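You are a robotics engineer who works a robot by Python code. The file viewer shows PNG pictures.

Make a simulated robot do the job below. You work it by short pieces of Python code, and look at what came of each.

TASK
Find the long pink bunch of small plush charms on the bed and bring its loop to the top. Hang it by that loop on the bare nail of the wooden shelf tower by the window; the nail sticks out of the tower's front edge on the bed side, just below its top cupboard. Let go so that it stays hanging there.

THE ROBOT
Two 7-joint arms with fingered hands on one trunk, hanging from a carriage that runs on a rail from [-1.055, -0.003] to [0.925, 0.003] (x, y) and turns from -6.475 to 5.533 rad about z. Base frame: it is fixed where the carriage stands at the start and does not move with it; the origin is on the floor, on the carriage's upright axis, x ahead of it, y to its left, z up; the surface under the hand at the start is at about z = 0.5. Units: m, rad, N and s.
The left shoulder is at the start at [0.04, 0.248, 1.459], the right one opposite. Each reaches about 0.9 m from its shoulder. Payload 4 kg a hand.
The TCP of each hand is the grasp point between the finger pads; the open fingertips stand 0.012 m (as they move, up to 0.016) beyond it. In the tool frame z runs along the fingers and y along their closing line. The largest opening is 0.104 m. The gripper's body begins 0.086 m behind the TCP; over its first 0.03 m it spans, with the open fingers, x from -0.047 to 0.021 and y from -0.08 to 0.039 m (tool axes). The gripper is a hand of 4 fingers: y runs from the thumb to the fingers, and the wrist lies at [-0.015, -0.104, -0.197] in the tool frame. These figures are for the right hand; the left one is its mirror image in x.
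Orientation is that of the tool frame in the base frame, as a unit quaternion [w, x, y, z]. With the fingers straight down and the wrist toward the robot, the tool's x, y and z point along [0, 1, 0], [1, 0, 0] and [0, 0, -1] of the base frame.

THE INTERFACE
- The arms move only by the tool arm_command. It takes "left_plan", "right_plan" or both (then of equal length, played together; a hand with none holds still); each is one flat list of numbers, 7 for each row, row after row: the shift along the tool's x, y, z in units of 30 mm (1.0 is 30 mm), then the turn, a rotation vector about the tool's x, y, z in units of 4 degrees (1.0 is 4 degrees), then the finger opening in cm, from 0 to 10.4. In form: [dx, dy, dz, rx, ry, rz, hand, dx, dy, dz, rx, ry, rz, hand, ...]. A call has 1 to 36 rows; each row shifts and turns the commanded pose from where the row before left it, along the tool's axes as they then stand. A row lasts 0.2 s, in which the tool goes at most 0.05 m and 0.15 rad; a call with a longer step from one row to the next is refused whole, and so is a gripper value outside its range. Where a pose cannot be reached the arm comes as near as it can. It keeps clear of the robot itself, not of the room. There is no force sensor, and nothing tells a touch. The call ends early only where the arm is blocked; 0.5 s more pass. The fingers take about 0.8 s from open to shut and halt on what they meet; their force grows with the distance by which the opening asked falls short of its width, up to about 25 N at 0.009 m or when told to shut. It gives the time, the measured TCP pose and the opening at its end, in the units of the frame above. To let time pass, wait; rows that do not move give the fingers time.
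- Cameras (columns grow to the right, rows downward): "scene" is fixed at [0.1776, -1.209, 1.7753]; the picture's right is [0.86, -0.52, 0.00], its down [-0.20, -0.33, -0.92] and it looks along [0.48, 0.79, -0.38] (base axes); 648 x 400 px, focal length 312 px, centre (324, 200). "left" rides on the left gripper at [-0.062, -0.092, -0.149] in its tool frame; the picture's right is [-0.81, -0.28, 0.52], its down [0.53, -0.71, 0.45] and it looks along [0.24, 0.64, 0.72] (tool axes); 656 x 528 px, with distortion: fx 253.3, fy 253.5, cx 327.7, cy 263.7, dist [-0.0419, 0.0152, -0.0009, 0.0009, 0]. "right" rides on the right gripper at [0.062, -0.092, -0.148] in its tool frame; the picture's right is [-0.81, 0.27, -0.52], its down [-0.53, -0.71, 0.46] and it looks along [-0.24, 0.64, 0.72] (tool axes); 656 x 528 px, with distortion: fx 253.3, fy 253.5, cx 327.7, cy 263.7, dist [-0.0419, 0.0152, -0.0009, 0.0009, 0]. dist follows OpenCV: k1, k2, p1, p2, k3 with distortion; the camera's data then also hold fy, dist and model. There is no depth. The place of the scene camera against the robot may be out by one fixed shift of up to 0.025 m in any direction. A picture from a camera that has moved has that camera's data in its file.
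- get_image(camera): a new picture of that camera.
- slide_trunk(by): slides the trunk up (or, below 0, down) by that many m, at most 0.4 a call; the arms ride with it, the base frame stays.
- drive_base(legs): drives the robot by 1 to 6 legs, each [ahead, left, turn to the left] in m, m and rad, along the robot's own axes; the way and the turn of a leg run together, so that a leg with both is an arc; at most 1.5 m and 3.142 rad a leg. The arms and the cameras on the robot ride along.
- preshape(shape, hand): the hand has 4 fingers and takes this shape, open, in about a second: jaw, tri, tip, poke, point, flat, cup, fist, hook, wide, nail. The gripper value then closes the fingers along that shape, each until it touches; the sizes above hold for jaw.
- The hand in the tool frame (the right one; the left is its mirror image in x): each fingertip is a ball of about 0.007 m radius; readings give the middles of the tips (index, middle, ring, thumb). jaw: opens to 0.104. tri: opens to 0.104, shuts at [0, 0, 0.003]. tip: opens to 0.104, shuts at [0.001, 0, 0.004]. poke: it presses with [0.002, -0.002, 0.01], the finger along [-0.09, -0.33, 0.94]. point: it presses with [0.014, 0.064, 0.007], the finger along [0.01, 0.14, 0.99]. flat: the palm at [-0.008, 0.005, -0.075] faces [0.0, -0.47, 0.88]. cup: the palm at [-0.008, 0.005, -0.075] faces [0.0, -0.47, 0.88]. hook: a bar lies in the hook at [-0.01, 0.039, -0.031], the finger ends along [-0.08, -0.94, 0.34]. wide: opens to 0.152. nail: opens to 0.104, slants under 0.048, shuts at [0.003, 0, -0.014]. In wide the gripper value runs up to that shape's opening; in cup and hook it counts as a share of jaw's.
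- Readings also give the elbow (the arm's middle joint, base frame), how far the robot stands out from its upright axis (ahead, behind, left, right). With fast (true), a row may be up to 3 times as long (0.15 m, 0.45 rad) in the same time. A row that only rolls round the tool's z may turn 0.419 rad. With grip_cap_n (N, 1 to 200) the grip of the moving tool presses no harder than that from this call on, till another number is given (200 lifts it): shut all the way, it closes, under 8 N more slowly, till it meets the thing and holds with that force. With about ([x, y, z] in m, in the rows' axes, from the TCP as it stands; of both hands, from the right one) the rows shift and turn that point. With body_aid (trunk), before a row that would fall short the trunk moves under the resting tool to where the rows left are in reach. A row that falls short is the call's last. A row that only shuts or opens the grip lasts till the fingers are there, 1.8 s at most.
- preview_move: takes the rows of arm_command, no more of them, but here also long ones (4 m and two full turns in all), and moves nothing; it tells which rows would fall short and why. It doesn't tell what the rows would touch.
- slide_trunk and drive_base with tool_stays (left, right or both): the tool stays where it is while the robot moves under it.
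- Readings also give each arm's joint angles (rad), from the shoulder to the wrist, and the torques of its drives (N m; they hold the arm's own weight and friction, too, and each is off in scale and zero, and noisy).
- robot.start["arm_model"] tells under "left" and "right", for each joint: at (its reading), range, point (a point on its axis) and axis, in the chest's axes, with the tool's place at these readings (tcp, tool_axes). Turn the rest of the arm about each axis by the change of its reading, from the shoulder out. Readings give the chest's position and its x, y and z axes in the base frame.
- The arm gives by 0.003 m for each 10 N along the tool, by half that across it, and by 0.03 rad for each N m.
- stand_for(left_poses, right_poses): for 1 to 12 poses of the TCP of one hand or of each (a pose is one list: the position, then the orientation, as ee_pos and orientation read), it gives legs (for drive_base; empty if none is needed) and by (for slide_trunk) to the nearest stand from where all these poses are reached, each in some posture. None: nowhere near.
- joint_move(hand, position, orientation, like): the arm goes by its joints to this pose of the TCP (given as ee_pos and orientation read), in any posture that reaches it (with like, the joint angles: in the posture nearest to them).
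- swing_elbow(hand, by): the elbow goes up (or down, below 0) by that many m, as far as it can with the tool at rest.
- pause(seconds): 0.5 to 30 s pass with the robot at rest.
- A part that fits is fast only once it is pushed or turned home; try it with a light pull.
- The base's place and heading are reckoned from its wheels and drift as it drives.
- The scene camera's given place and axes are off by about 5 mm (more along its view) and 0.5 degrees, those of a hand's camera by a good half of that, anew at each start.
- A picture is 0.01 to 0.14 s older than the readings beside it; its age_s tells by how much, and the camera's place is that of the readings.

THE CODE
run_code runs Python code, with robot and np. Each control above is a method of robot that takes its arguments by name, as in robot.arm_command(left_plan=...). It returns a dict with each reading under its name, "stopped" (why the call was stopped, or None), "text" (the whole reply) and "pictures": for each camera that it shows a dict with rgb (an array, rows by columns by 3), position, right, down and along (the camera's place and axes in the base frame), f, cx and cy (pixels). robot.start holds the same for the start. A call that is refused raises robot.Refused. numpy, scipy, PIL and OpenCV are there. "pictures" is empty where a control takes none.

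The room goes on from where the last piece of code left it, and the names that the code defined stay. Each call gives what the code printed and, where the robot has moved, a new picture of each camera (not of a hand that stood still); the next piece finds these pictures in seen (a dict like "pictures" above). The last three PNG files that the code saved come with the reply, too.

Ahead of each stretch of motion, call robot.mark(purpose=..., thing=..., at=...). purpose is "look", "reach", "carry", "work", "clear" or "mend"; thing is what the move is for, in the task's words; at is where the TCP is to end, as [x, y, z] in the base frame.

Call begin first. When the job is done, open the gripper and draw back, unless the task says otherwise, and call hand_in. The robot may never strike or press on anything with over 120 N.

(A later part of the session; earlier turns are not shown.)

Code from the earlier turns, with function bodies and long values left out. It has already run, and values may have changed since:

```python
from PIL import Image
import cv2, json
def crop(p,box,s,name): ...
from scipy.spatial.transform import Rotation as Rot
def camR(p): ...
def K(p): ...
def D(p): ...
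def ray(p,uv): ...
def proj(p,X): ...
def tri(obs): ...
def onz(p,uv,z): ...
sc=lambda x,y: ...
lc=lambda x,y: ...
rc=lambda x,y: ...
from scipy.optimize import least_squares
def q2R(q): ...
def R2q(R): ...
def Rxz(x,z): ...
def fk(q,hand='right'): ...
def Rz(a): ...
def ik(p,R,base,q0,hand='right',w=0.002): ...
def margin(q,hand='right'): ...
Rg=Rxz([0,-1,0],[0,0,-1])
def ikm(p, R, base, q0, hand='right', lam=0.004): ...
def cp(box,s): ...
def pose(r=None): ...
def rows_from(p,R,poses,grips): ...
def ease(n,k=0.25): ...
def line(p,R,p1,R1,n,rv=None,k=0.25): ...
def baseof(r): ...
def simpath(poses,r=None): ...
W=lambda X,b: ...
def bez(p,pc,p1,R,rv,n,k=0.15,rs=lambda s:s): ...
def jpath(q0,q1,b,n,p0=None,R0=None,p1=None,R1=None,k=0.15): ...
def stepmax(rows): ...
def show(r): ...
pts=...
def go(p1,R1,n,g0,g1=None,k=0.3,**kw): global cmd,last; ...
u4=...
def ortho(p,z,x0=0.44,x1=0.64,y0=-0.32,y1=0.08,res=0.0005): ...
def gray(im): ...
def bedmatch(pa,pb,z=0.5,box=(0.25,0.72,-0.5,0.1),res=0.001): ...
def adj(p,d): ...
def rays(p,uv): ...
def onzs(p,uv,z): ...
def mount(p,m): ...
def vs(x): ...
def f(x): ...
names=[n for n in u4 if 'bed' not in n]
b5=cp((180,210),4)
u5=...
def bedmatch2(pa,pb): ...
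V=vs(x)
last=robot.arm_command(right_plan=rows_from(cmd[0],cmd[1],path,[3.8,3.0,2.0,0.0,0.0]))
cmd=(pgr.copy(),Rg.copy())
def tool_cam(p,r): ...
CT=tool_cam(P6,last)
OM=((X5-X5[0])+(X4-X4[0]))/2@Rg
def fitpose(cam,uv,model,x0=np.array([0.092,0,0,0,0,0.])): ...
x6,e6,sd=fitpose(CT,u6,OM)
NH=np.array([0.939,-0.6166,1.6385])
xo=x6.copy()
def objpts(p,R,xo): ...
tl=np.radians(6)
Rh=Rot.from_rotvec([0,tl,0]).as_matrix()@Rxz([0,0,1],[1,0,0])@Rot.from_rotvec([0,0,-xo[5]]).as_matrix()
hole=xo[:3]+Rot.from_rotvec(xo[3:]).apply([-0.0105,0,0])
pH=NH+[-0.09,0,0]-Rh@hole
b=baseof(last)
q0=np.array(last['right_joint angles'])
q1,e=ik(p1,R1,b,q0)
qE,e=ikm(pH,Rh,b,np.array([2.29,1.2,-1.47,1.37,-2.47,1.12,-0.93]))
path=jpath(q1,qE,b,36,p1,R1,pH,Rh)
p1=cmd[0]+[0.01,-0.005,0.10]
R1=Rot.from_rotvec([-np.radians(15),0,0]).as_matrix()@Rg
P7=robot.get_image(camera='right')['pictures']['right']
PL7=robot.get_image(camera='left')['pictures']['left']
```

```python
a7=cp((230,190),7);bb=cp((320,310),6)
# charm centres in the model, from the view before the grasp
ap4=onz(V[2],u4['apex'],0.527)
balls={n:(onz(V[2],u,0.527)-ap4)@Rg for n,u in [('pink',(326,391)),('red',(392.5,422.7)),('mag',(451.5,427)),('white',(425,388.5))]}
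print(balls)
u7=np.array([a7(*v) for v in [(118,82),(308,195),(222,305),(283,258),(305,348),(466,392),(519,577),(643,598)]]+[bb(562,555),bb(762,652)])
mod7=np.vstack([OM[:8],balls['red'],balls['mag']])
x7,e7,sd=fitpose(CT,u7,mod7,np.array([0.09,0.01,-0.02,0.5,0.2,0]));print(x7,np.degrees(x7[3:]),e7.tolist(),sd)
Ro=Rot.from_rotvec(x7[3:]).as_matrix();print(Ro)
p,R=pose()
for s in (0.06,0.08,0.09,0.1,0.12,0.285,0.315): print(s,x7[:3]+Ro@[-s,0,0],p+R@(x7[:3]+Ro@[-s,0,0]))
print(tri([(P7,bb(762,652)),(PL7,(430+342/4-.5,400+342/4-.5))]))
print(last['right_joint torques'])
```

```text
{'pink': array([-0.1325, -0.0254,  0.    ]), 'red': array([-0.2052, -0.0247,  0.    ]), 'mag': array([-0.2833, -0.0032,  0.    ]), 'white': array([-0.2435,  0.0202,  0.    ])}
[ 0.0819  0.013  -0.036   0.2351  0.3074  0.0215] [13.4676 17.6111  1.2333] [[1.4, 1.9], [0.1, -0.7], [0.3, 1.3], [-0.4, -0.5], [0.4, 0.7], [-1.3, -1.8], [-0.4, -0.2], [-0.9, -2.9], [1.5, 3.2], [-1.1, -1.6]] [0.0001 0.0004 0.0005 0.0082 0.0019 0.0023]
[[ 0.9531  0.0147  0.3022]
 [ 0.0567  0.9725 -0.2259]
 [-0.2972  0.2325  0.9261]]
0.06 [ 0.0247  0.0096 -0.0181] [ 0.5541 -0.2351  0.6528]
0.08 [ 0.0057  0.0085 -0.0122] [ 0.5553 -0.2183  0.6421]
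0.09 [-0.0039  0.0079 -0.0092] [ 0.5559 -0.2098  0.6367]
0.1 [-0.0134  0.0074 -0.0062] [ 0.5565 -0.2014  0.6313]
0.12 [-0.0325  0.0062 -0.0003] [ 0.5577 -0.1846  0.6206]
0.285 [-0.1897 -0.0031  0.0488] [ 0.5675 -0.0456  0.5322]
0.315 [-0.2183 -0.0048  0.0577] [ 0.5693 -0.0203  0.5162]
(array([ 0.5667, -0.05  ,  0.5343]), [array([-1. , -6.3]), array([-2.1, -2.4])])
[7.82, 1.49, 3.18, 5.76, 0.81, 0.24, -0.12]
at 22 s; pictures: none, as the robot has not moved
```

```python
x7b,e7,sd=fitpose(CT,u7[:8],OM[:8],x7);print(x7b,np.degrees(x7b[3:]),e7.tolist(),sd)
Ro=Rot.from_rotvec(x7b[3:]).as_matrix()
for s in (0.08,0.09,0.1,0.12,0.285): print(s,x7b[:3]+Ro@[-s,0,0],p+R@(x7b[:3]+Ro@[-s,0,0]))
# charm centres: the same object seen in several views, each shifted by the apex's shift
ap={i:onz(V[i],u,0.527) for i,u in [(1,pts['apex'][0]),(2,u4['apex']),(3,u5['apex'])]}
ap[0]=ap[1]
def inobj(i):
    q=dict(V[i]);q['position']=Rg.T@(V[i]['position']-ap[i])
    for k in('right','down','along'):q[k]=Rg.T@V[i][k]
    return q
VO=[inobj(i) for i in range(4)]
def mask_outline(im,seed,tol):
    lab=cv2.cvtColor(cv2.GaussianBlur(im,(0,0),0.6),cv2.COLOR_RGB2LAB).astype(float)
    return lab
Image.fromarray(np.vstack([ortho(V[0],0.521,0.46,0.62,-0.30,0.10,0.0004),ortho(V[2],0.521,0.47,0.63,-0.324,0.076,0.0004),ortho(V[3],0.521,0.481,0.641,-0.348,0.052,0.0004)])).save('a.png')
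print(ap)
psi=np.radians(20);Rg2=Rg@Rot.from_rotvec([0,0,psi]).as_matrix();print(Rg2)
b=baseof(last);print(ik([0.555,-0.155,0.524],Rg2,b,np.array(last['right_joint angles'])))
Rh2=Rot.from_rotvec([0,tl,0]).as_matrix()@Rxz([0,0,1],[1,0,0])@Rot.from_rotvec([0,0,psi]).as_matrix()
for dx in (-0.09,0.015): print(ikm(NH+[dx,0,0]-Rh2@[0.13,-0.047,0],Rh2,b,qE))
```

```text
[ 0.0822  0.0118 -0.0378  0.2922  0.2793  0.0646] [16.7434 16.0045  3.7013] [[0.8, 0.8], [-0.0, -0.1], [-0.2, -0.3], [-0.6, -0.9], [0.2, 0.1], [-1.0, -0.5], [0.4, 1.0], [0.4, -0.1]] [0.0001 0.0005 0.0006 0.01   0.0064 0.0067]
0.08 [ 0.0055  0.0036 -0.0168] [ 0.5602 -0.2169  0.6465]
0.09 [-0.0041  0.0026 -0.0142] [ 0.5613 -0.2083  0.6414]
0.1 [-0.0137  0.0015 -0.0116] [ 0.5624 -0.1997  0.6364]
0.12 [-0.0329 -0.0005 -0.0063] [ 0.5645 -0.1826  0.6263]
0.285 [-0.1912 -0.0175  0.037 ] [ 0.5819 -0.0411  0.5432]
{1: array([ 0.5339, -0.2537,  0.527 ]), 2: array([ 0.5436, -0.2778,  0.527 ]), 3: array([ 0.5558, -0.3016,  0.527 ]), 0: array([ 0.5339, -0.2537,  0.527 ])}
[[-0.342  -0.9397  0.    ]
 [-0.9397  0.342   0.    ]
 [ 0.      0.     -1.    ]]
(array([ 0.2305,  0.6335, -1.131 ,  1.5811, -1.9917,  1.3872,  1.0965]), np.float64(1.1766382934816158e-05))
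(array([ 2.2918,  1.315 , -1.2445,  1.5318, -2.2755,  1.5577, -0.885 ]), np.float64(4.5385450005238e-05))
(array([ 2.3279,  1.1108, -1.4742,  1.2319, -2.2753,  1.3451, -0.8305]), np.float64(2.4696370667791754e-05))
at 22 s; pictures: a.png
```

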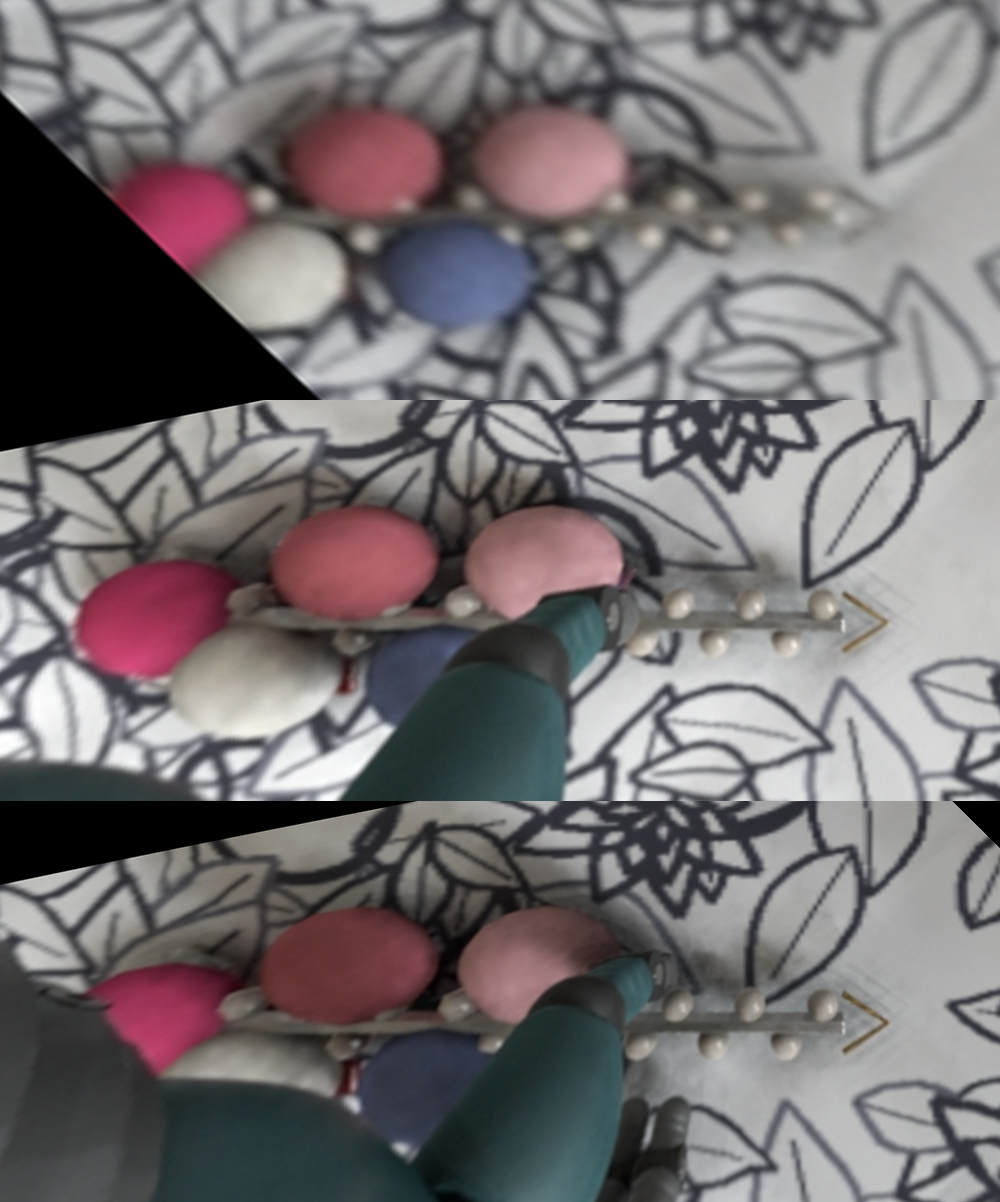

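```python
pd=np.array([0.556,-0.216,0.526])
robot.mark(purpose="mend",thing="pink bunch of plush charms",at=[float(v) for v in pd])
go(pd,Rg,7,0.0,k=0.4)
last=robot.preshape(shape='wide',hand='right');show(last)
P8=robot.get_image(camera='right')['pictures']['right']
crop(P8,(180,210,420,430),4,'a.png')
```

```text
stopped None p [0.5561, -0.2154, 0.5269] q [0.001, -0.706, 0.708, 0.001] w 0.0012
j [0.309, 0.712, -1.229, 1.595, -2.025, 1.494, 0.822] el [0.4782, -0.4371, 0.9079] chest [0.3477, 0.0004, 1.1594] [0.3452, 0.002, 0.003]
tips [[0.006, 0.0027, 0.001], [-0.0119, 0.0042, 0.0023], [-0.0268, 0.0053, -0.0011], [-0.001, 0.0034, -0.0014]]
stopped None p [0.5565, -0.2154, 0.5271] q [0.0, -0.706, 0.708, -0.001] w 0.1473
j [0.311, 0.712, -1.23, 1.595, -2.026, 1.497, 0.826] el [0.478, -0.4338, 0.9107] chest [0.3477, 0.0004, 1.1594] [0.3452, 0.002, 0.003]
tips [[0.0055, 0.081, -0.0134], [-0.0118, 0.0822, -0.0119], [-0.029, 0.0796, -0.013], [-0.0006, -0.0793, -0.0116]]
at 25 s; pictures: scene, right, a.png
```

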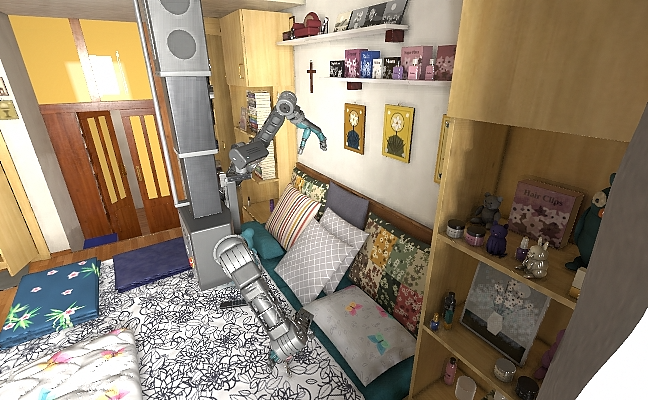

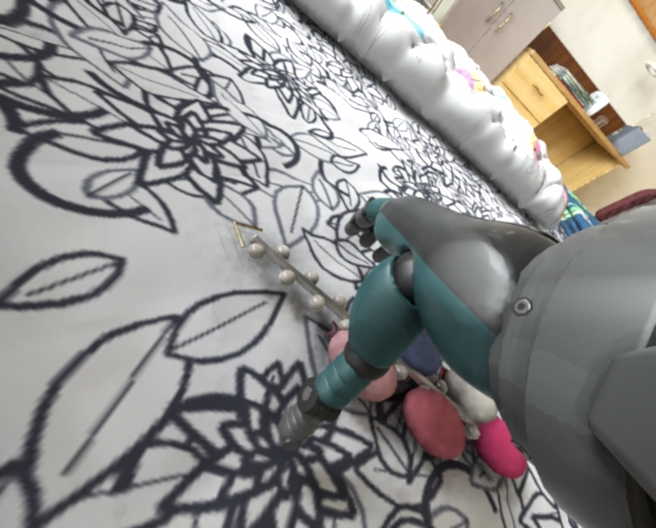

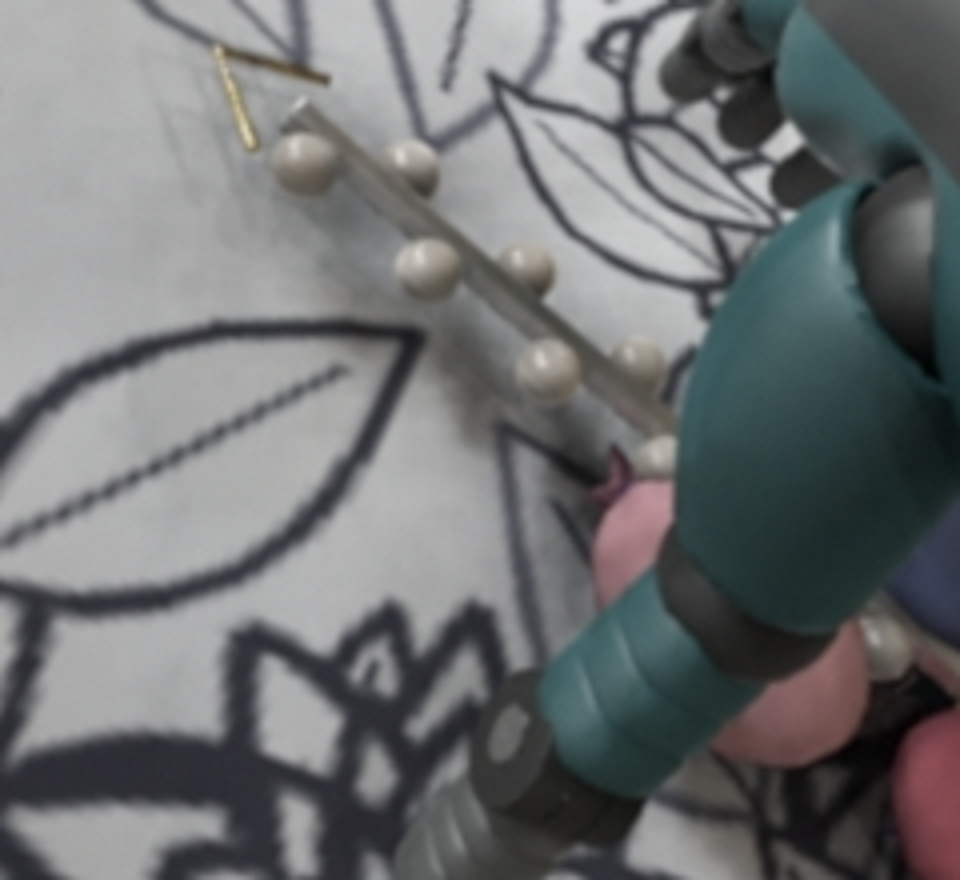

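```python
u8=np.array([b5(*v) for v in [(218,48),(330,80),(254,150),(298,115),(305,163),(411,168),(427,268),(526,270),(548,370),(637,366)]])
x8,e8,sd=fitpose(CT,u8,OM);print(x8,np.degrees(x8[3:]),e8.tolist(),sd)
p,R=pose()
print(onzs(P8,u8,0.527))
X8=onzs(P8,u8,0.527)
def fit2d(X,OM):
    ff=lambda v:((np.r_[v[:2],0]+OM@(Rz(v[2])@Rg).T)-X)[:,:2].ravel()
    s=least_squares(ff,[X[0,0],X[0,1],0]);return s.x,np.abs(s.fun).max()
v8,e=fit2d(X8,OM);print(v8,np.degrees(v8[2]),e)
Robj=Rz(v8[2])@Rg;pobj=np.r_[v8[:2],0.527]
BC={'pink':[-0.133,-0.0224,0],'blue':[-0.170,0.0228,0],'red':[-0.208,-0.0224,0],'white':[-0.245,0.0228,0],'mag':[-0.283,0,0]}
for n,c_ in BC.items(): print(n,pobj+Robj@c_,proj(P8,pobj+Robj@c_))
def contacts(psi,cx,cy):
    xt=np.array([np.cos(psi),np.sin(psi)]);yt=np.array([-np.sin(psi),np.cos(psi)]);out=[]
    t=np.linspace(0,2*np.pi,720)
    E={n:np.c_[c_[0]+0.0305*np.cos(t),c_[1]+0.022*np.sin(t)] for n,c_ in BC.items()}
    for nm,ox,sg in [('thumb',0,-1),('index',.006,1),('mid',-.011,1),('ring',-.028,1)]:
        for d in np.arange(0.08,0,-0.0005):
            c_=np.array([cx,cy])+xt*ox+yt*sg*d
            dd={n:np.linalg.norm(e-c_,axis=1) for n,e in E.items()};n=min(dd,key=lambda k:dd[k].min())
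            if dd[n].min()<0.007:
                nr=(c_-E[n][dd[n].argmin()])*sg;out.append((nm,n,round(d,4),round(np.degrees(np.arctan2(-nr@xt,nr@yt)))));break
    return out
for ps in (15,20,25,30):
    for cx in (-0.144,-0.148,-0.152): print(ps,cx,contacts(np.radians(ps),cx,0))
```

```text
[ 0.087   0.0225 -0.0025  0.0327  0.0076  0.1792] [ 1.874   0.438  10.2697] [[-0.2, -0.0], [-0.1, 0.3], [-0.5, -0.5], [0.5, 0.1], [-0.0, 0.0], [0.3, 0.3], [0.2, 0.5], [0.1, -0.3], [-0.3, -0.0], [-0.1, -0.2]] [0.0001 0.0004 0.0006 0.0145 0.0087 0.0064]
[[ 0.5321 -0.3016  0.527 ]
 [ 0.5243 -0.2828  0.527 ]
 [ 0.5465 -0.2865  0.527 ]
 [ 0.5352 -0.2839  0.527 ]
 [ 0.5432 -0.2783  0.527 ]
 [ 0.5316 -0.262   0.527 ]
 [ 0.5487 -0.2509  0.527 ]
 [ 0.5375 -0.234   0.527 ]
 [ 0.5539 -0.223   0.527 ]
 [ 0.5429 -0.2064  0.527 ]]
[ 0.5322 -0.3014 -0.1906] -10.9224049638101 0.000629398466687664
pink [ 0.5794 -0.175   0.527 ] [361.7828 364.4516]
blue [ 0.542  -0.1301  0.527 ] [411.2639 344.1795]
red [ 0.5936 -0.1014  0.527 ] [434.2842 423.6747]
white [ 0.5562 -0.0565  0.527 ] [469.7505 394.9951]
mag [ 0.5858 -0.0235  0.527 ] [498.007  445.8887]
15 -0.144 [('thumb', 'pink', np.float64(0.053), -12), ('index', 'blue', np.float64(0.0475), -40), ('mid', 'blue', np.float64(0.0565), -15), ('ring', 'blue', np.float64(0.058), 6)]
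15 -0.148 [('thumb', 'pink', np.float64(0.053), -16), ('index', 'blue', np.float64(0.0495), -33), ('mid', 'blue', np.float64(0.056), -12), ('ring', 'blue', np.float64(0.0565), 11)]
15 -0.152 [('thumb', 'pink', np.float64(0.0525), -22), ('index', 'blue', np.float64(0.0505), -29), ('mid', 'blue', np.float64(0.056), -7), ('ring', 'blue', np.float64(0.0545), 16)]
20 -0.144 [('thumb', 'pink', np.float64(0.054), -10), ('index', 'blue', np.float64(0.0505), -37), ('mid', 'blue', np.float64(0.0585), -15), ('ring', 'blue', np.float64(0.06), 6)]
20 -0.148 [('thumb', 'pink', np.float64(0.0545), -16), ('index', 'blue', np.float64(0.0515), -32), ('mid', 'blue', np.float64(0.058), -9), ('ring', 'blue', np.float64(0.058), 12)]
20 -0.152 [('thumb', 'pink', np.float64(0.0545), -20), ('index', 'blue', np.float64(0.0525), -26), ('mid', 'blue', np.float64(0.0575), -6), ('ring', 'blue', np.float64(0.0555), 20)]
25 -0.144 [('thumb', 'pink', np.float64(0.0545), -10), ('index', 'blue', np.float64(0.053), -35), ('mid', 'blue', np.float64(0.061), -14), ('ring', 'blue', np.float64(0.0615), 11)]
25 -0.148 [('thumb', 'pink', np.float64(0.0555), -15), ('index', 'blue', np.float64(0.054), -31), ('mid', 'blue', np.float64(0.06), -9), ('ring', 'blue', np.float64(0.059), 17)]
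25 -0.152 [('thumb', 'pink', np.float64(0.056), -18), ('index', 'blue', np.float64(0.054), -26), ('mid', 'blue', np.float64(0.0585), -5), ('ring', 'blue', np.float64(0.056), 24)]
30 -0.144 [('thumb', 'pink', np.float64(0.0555), -8), ('index', 'blue', np.float64(0.056), -33), ('mid', 'blue', np.float64(0.063), -12), ('ring', 'blue', np.float64(0.0625), 15)]
30 -0.148 [('thumb', 'pink', np.float64(0.057), -14), ('index', 'blue', np.float64(0.056), -28), ('mid', 'blue', np.float64(0.0615), -6), ('ring', 'blue', np.float64(0.0595), 22)]
30 -0.152 [('thumb', 'pink', np.float64(0.058), -18), ('index', 'blue', np.float64(0.056), -24), ('mid', 'blue', np.float64(0.06), -1), ('ring', 'blue', np.float64(0.056), 31)]
at 25 s; pictures: none, as the robot has not moved
```

```python
psi=np.radians(22)
Rg2=Robj@Rot.from_rotvec([0,0,psi]).as_matrix();pg2=pobj+Robj@[-0.149,0.001,0];pg2[2]=0.528;print(pg2)
robot.mark(purpose="reach",thing="pink bunch of plush charms",at=[float(v) for v in pg2])
path=line(cmd[0],cmd[1],pg2,Rg2,7,k=0.3)
last=robot.arm_command(right_plan=rows_from(cmd[0],cmd[1],path,[15,15,15,14.5,13.5,12.5,12.0]));cmd=(pg2.copy(),Rg2.copy());show(last)
P9=robot.get_image(camera='right')['pictures']['right']
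crop(P9,(40,200,400,440),3,'a.png')
```

```text
[ 0.5594 -0.1549  0.528 ]
stopped None p [0.5589, -0.1546, 0.5278] q [0.002, -0.478, 0.878, -0.001] w 0.1189
j [0.19, 0.681, -1.08, 1.614, -1.937, 1.278, 1.227] el [0.4555, -0.4319, 0.8971] chest [0.3477, 0.0004, 1.1593] [0.3452, 0.002, 0.003]
tips [[0.0067, 0.0664, -0.0019], [-0.0107, 0.0663, -0.0002], [-0.0271, 0.0679, -0.005], [0.0007, -0.067, -0.003]]
at 27 s; pictures: scene, right, a.png
```

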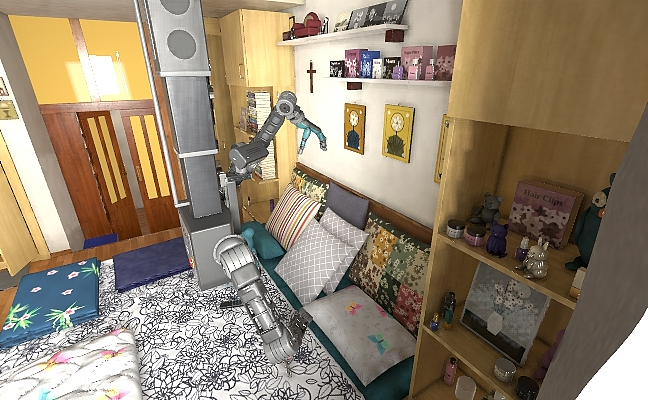

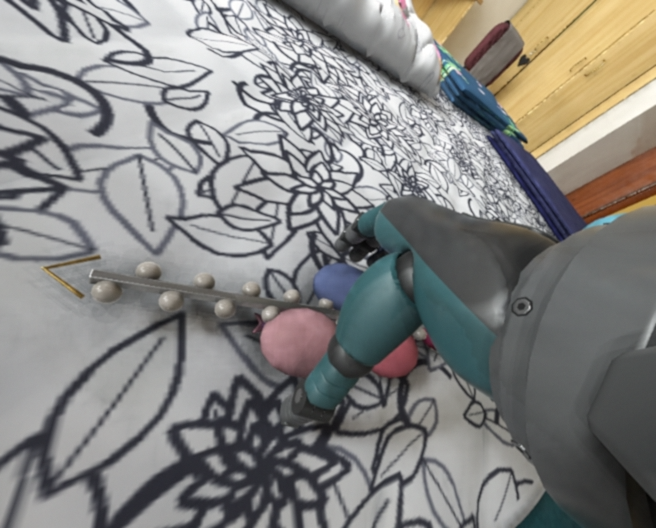

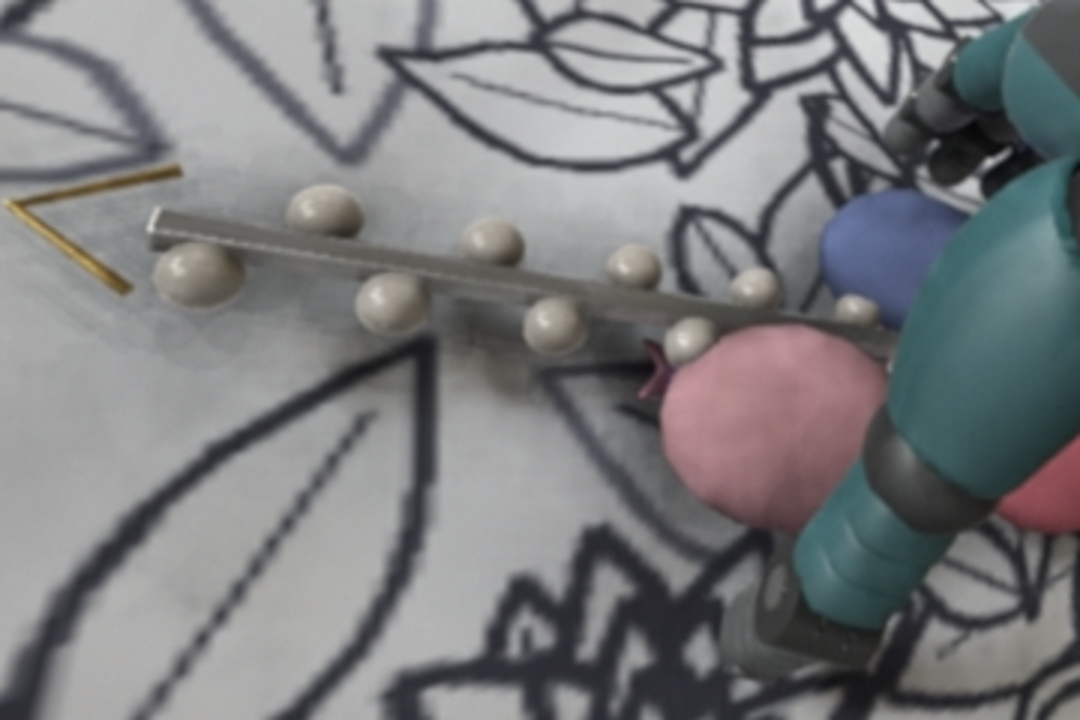

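```python
r9=last
c9=cp((40,200),3)
u9=np.array([c9(*v) for v in [(8,203),(181,171),(130,291),(158,229),(199,275),(325,212),(393,302),(493,243),(556,324),(634,267)]])
p,R=pose()
for n,a_,b_ in zip(names,u8,u9):
    X,e=tri([(P8,a_),(P9,b_)]);print(n,X,e,R.T@(X-p))
x9,e9,sd=fitpose(CT,u9,OM,np.array([0.138,-0.056,0,0,0,-psi]));print(x9,np.degrees(x9[3:]),e9.tolist(),sd)
# predicted outlines of the charms for several heights
im=cv2.resize(P9['rgb'][230:430,230:450],None,fx=4.5,fy=4.5,interpolation=cv2.INTER_CUBIC)
Ro=Rot.from_rotvec(x9[3:]).as_matrix()
th,ph_=np.meshgrid(np.linspace(0,2*np.pi,60),np.linspace(0,np.pi,30))
SP=np.c_[(np.cos(th)*np.sin(ph_)).ravel(),(np.sin(th)*np.sin(ph_)).ravel(),np.cos(ph_).ravel()]
for n in ('pink','blue','red'):
    uv=proj(CT,x9[:3]+(np.array(BC[n])+SP*[0.0305,0.022,0.016])@Ro.T)
    h=cv2.convexHull(((uv+.5-[230,230])*4.5).astype(np.int32));cv2.polylines(im,[h],True,(0,255,0),1)
for t in last['right_fingertips']:
    uv=proj(CT,np.array(t)+SP*0.007);h=cv2.convexHull(((uv+.5-[230,230])*4.5).astype(np.int32));cv2.polylines(im,[h],True,(255,255,0),1)
Image.fromarray(im).save('a.png')
crop(P9,(35,240,135,310),10,'b.png')
```

```text
apex [ 0.5318 -0.3018  0.5268] [array([-0.1, -0.2]), array([0.5, 0.2])] [ 0.1383 -0.0571  0.0009]
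legXminus [ 0.5246 -0.2827  0.5273] [array([0.1, 0.1]), array([-0.1, -0.1])] [ 0.1262 -0.0408  0.0003]
legXplus [ 0.5456 -0.2865  0.5255] [array([0.1, 0.2]), array([-0.2, -0.1])] [ 0.118  -0.0604  0.0022]
cap [ 0.536  -0.2839  0.5282] [array([-0. , -0.1]), array([0.3, 0.1])] [ 0.121  -0.051  -0.0006]
pearl1+ [ 0.5435 -0.2782  0.5273] [array([0.1, 0.2]), array([-0.3, -0.1])] [ 0.1122 -0.0541  0.0004]
pearl1- [ 0.5304 -0.2618  0.5255] [array([0., 0.]), array([ 0., -0.])] [ 0.1055 -0.0342  0.0022]
pearl2+ [ 0.5479 -0.2505  0.5257] [array([0.2, 0.2]), array([-0.4, -0.2])] [ 0.0865 -0.0428  0.002 ]
pearl2- [ 0.5349 -0.2331  0.5235] [array([-0., -0.]), array([0.1, 0. ])] [ 0.079  -0.0224  0.0042]
pearl3+ [ 0.5526 -0.2221  0.5249] [array([0.2, 0.2]), array([-0.3, -0.1])] [ 0.0601 -0.0314  0.0029]
pearl3- [ 0.5389 -0.2039  0.5214] [array([-0.1, -0.1]), array([0.2, 0.1])] [ 0.0523 -0.01    0.0063]
[ 0.1374 -0.0591 -0.002   0.0294  0.012  -0.4071] [  1.6845   0.6871 -23.3243] [[-0.2, 1.0], [-0.2, -0.4], [-1.9, 0.7], [2.1, -0.9], [0.2, -0.4], [0.7, 0.1], [0.3, 0.1], [-0.1, -0.2], [-0.5, -0.4], [-0.3, 0.3]] [0.0001 0.0001 0.0003 0.0148 0.0073 0.003 ]
at 27 s; pictures: a.png, b.png
```

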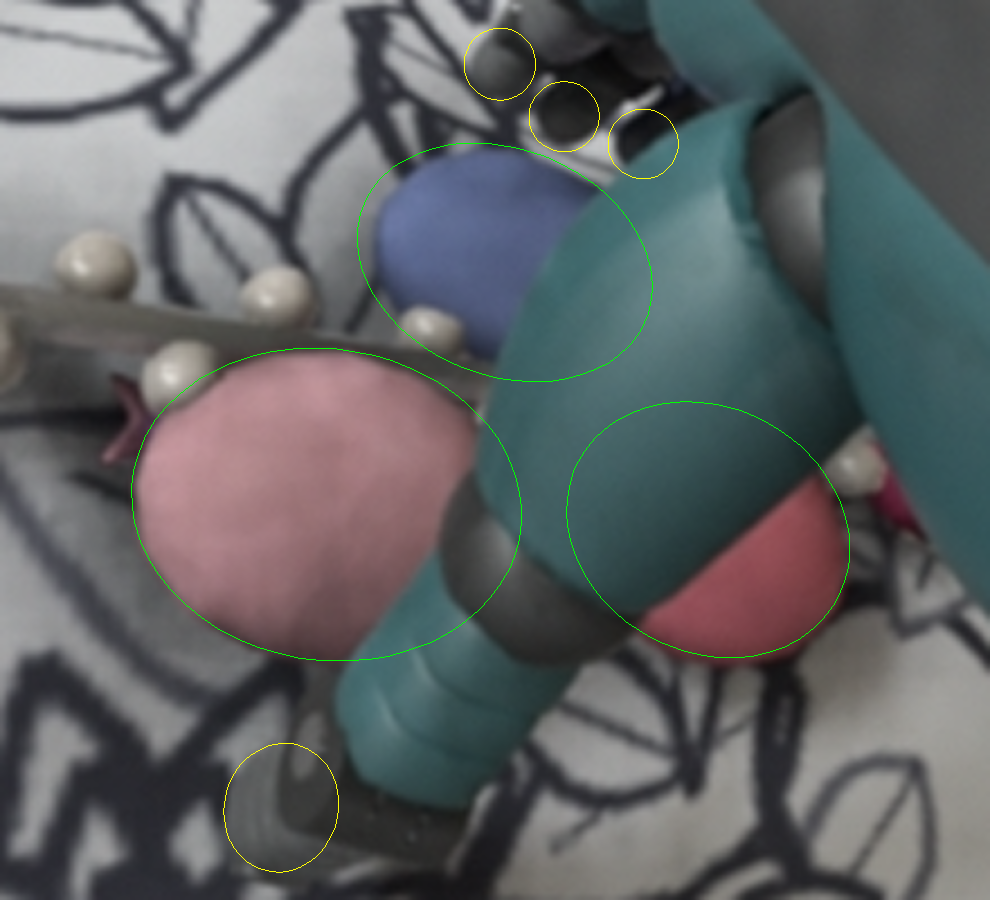

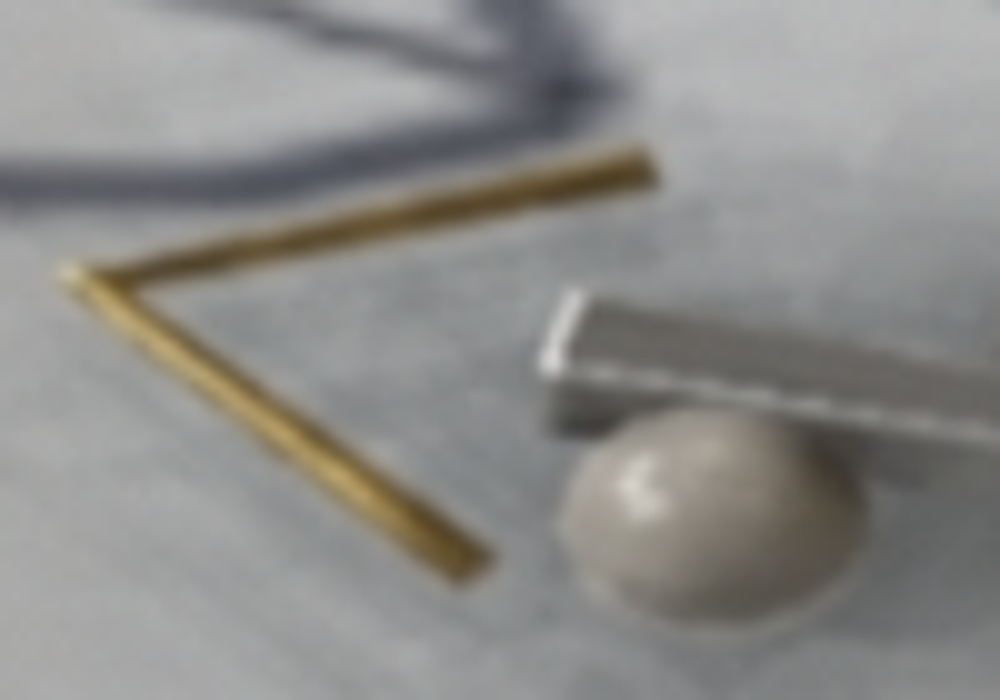

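```python
pg3=pg2+[0,0,-0.0045]
robot.mark(purpose="reach",thing="pink bunch of plush charms",at=[float(v) for v in pg3])
path=[(pg3,Rg2)]*5
last=robot.arm_command(right_plan=rows_from(cmd[0],cmd[1],path,[11.6,11.0,10.4,0,0]),grip_cap_n=20);cmd=(pg3.copy(),Rg2.copy());show(last)
P10=robot.get_image(camera='right')['pictures']['right']
crop(P10,(20,200,420,440),2.5,'a.png')
```

```text
stopped None p [0.5588, -0.1546, 0.5243] q [0.003, -0.478, 0.878, 0.001] w 0.0755
j [0.19, 0.674, -1.082, 1.599, -1.937, 1.272, 1.218] el [0.4538, -0.4286, 0.8992] chest [0.3476, 0.0005, 1.1594] [0.3452, 0.002, 0.003]
tips [[0.006, 0.0409, 0.0052], [-0.0108, 0.0452, 0.0038], [-0.0285, 0.0496, 0.0003], [0.0009, -0.0387, 0.0043]]
at 31 s; pictures: scene, right, a.png
```

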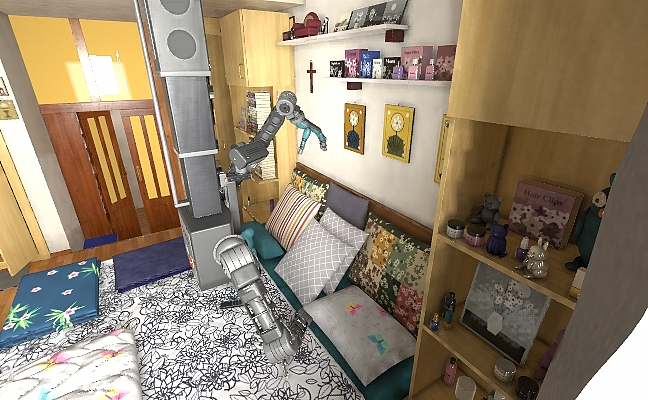

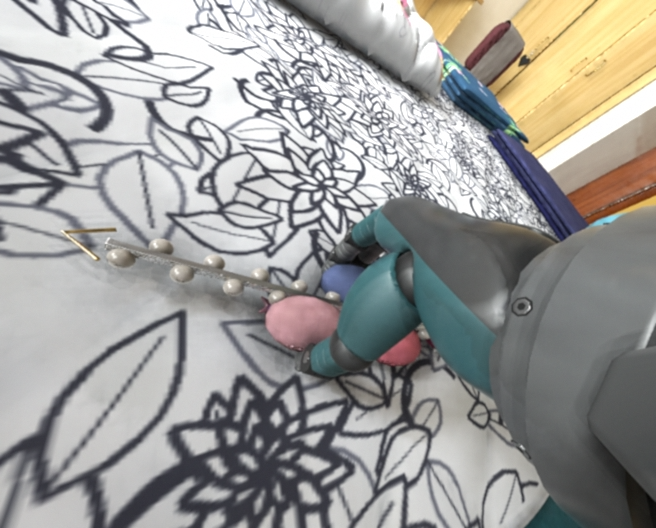

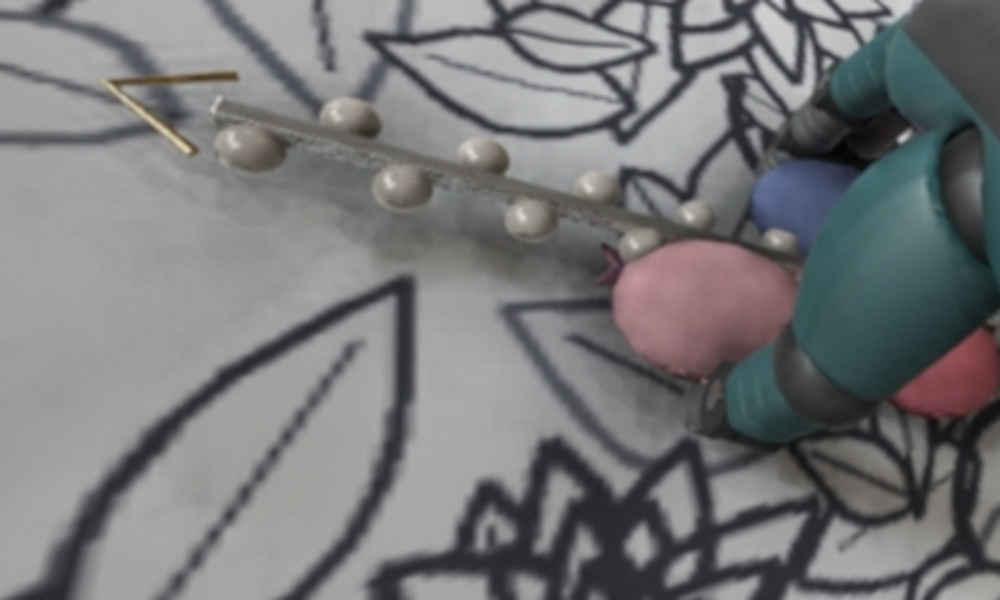

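```python
c10=cp((20,200),2.5)
u10=np.array([c10(*v) for v in [(105,82),(238,76),(194,154),(218,111),(250,147),(350,119),(402,187),(483,158),(531,219),(598,189)]])
# refine the model from the two static views
OM2=OM.copy()
X89=np.array([tri([(P8,a_),(P9,b_)])[0] for a_,b_ in zip(u8,u9)])
X9=onzs(P9,u9,0.527);v9,e=fit2d(X9,OM);OM9=(X9-X9[0])@(Rz(v9[2])@Rg);print(OM9*1000)
OM2=(OM+OM9)/2;OM2[3]=OM9[3]
x10,e10,sd=fitpose(CT,u10,OM2,np.array([0.138,-0.056,0,0,0,-psi]));print(x10,np.degrees(x10[3:]),e10.tolist(),sd)
def overlay(P,xo,r,box,s,name):
    im=cv2.resize(P['rgb'][box[1]:box[3],box[0]:box[2]],None,fx=s,fy=s,interpolation=cv2.INTER_CUBIC)
    Ro=Rot.from_rotvec(xo[3:]).as_matrix()
    for n in ('pink','blue','red'):
        print(n,xo[:3]+Ro@BC[n])
        uv=proj(CT,xo[:3]+(np.array(BC[n])+SP*[0.0305,0.022,0.016])@Ro.T)
        h=cv2.convexHull(((uv+.5-box[:2])*s).astype(np.int32));cv2.polylines(im,[h],True,(0,255,0),1)
    for t in r['right_fingertips']:
        uv=proj(CT,np.array(t)+SP*0.007);h=cv2.convexHull(((uv+.5-box[:2])*s).astype(np.int32));cv2.polylines(im,[h],True,(255,255,0),1)
    Image.fromarray(im).save(name);print(Ro)
overlay(P10,x10,last,(230,210,450,400),4.5,'a.png')
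```

```text
[[  0.       0.       0.    ]
 [-17.5955  10.4778   0.    ]
 [-17.9596 -11.4328   0.    ]
 [-17.9795  -0.5408   0.    ]
 [-25.3903  -7.365    0.    ]
 [-39.3623   7.5967   0.    ]
 [-53.5586  -7.504    0.    ]
 [-67.9327   7.2639   0.    ]
 [-81.9129  -7.5443   0.    ]
 [-96.0903   7.3391   0.    ]]
[ 0.1422 -0.0431 -0.0085  0.2236 -0.0009 -0.336 ] [ 12.8085  -0.054  -19.2516] [[-0.4, -0.4], [1.2, 0.0], [-1.5, -0.5], [0.9, 1.2], [-0.5, 0.4], [0.9, -0.1], [0.3, 0.2], [0.0, -0.6], [0.5, 0.1], [-1.4, -0.4]] [0.0001 0.0001 0.0003 0.0103 0.0057 0.0035]
pink [ 0.0092 -0.0202 -0.0086]
blue [-0.0109  0.0335  0.0026]
red [-0.0616  0.0043 -0.0059]
[[ 0.9443  0.3269 -0.038 ]
 [-0.3271  0.9197 -0.2174]
 [-0.0361  0.2177  0.9753]]
at 31 s; pictures: a.png
```

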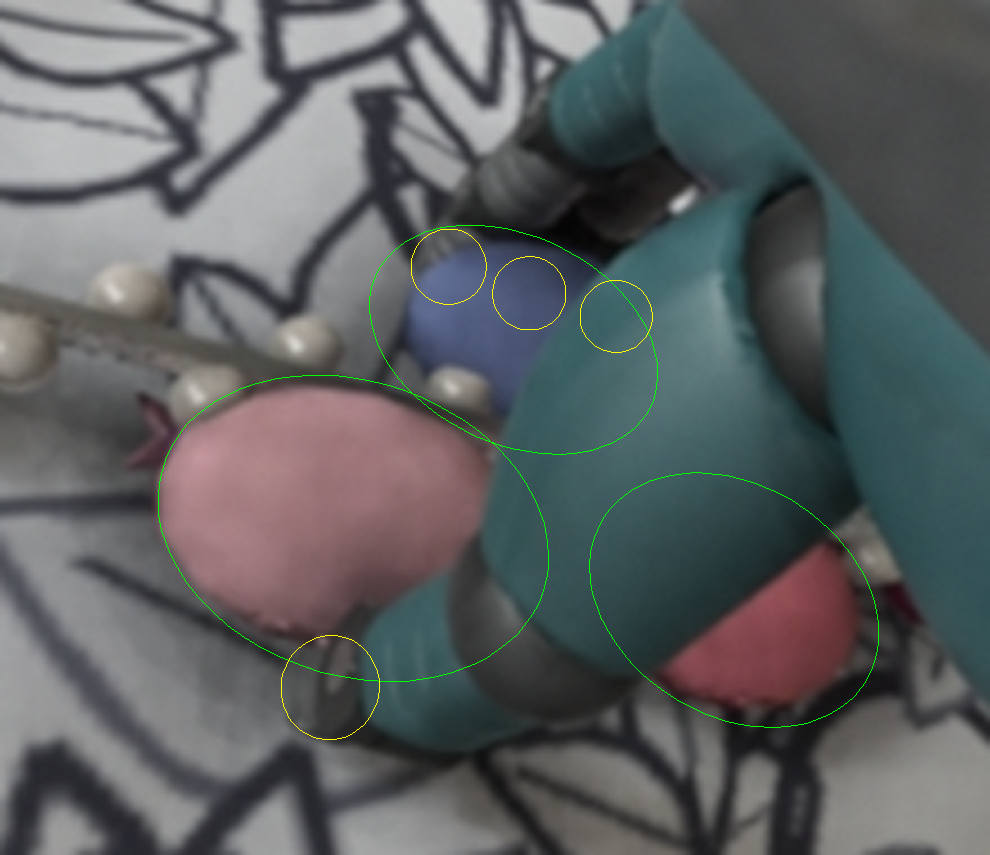

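```python
robot.mark(purpose="carry",thing="pink bunch of plush charms",at=[0.85,-0.64,1.5])
ax=Robj[:,1]
p1=cmd[0]+[0.015,-0.015,0.12];R1=Rot.from_rotvec(ax*np.radians(15)).as_matrix()@Rg2
print(R1@Rot.from_rotvec(x10[3:]).as_matrix()[:,0])
go(p1,R1,8,0.0,k=0.4)
P11=robot.get_image(camera='right')['pictures']['right']
crop(P11,(20,180,420,420),2.5,'a.png')
```

```text
[-0.2305 -0.9278  0.2932]
stopped None p [0.5738, -0.1703, 0.6448] q [-0.083, -0.474, 0.871, -0.1] w 0.0238
j [0.328, 0.738, -1.08, 1.911, -1.955, 1.63, 1.644] el [0.4837, -0.4447, 0.9204] chest [0.3477, 0.0005, 1.1594] [0.3452, 0.002, 0.003]
tips [[0.0046, 0.0126, 0.001], [-0.0109, 0.0212, 0.0034], [-0.0261, 0.0348, -0.0001], [0.0015, -0.0072, -0.0001]]
at 33 s; pictures: scene, right, a.png
```

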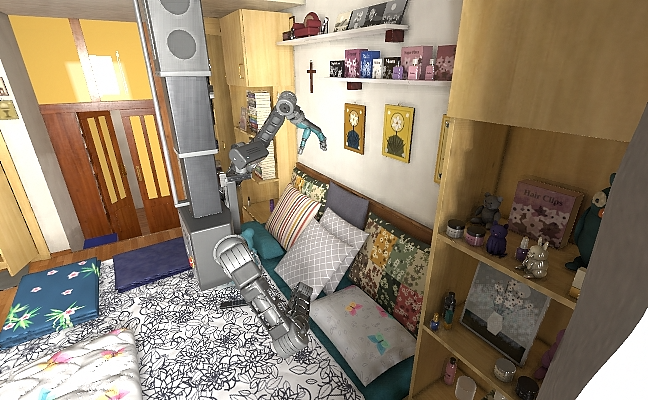

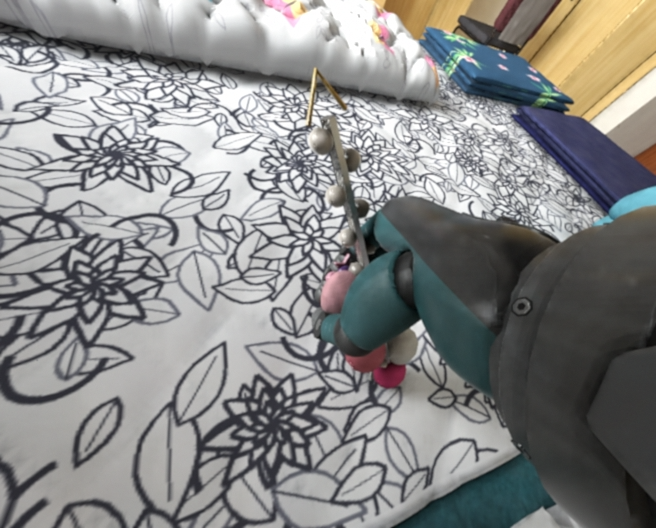

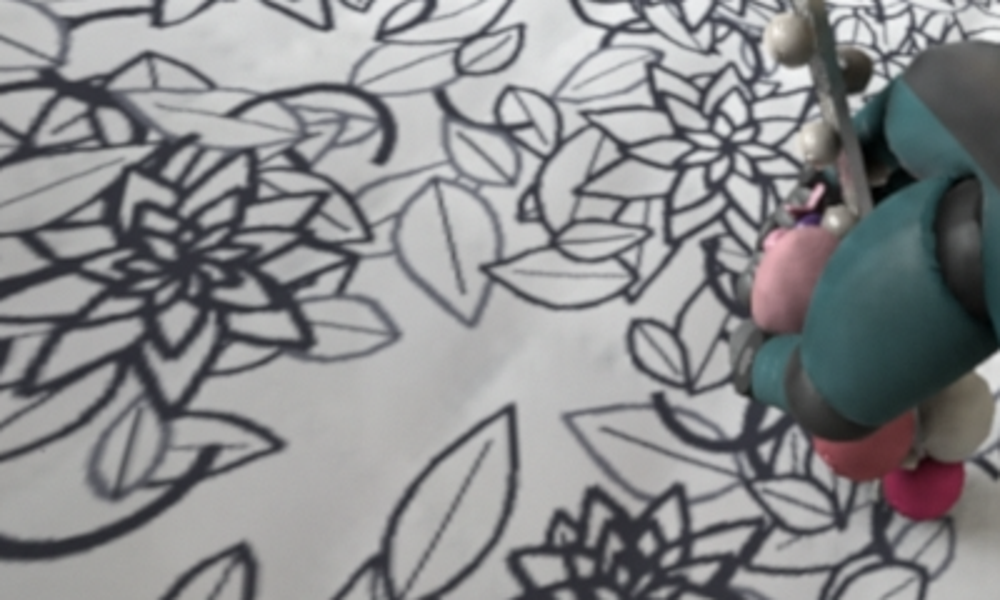

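```python
crop(P11,(280,55,400,235),6,'a.png')
crop(P11,(295,215,435,400),6,'b.png')
PL11=robot.get_image(camera='left')['pictures']['left']
crop(PL11,(450,400,656,528),5,'c.png')
print(last['right_joint torques'])
```

```text
[8.29, 1.68, 3.33, 5.5, 0.93, -0.03, -0.13]
at 33 s; pictures: a.png, b.png, c.png
```

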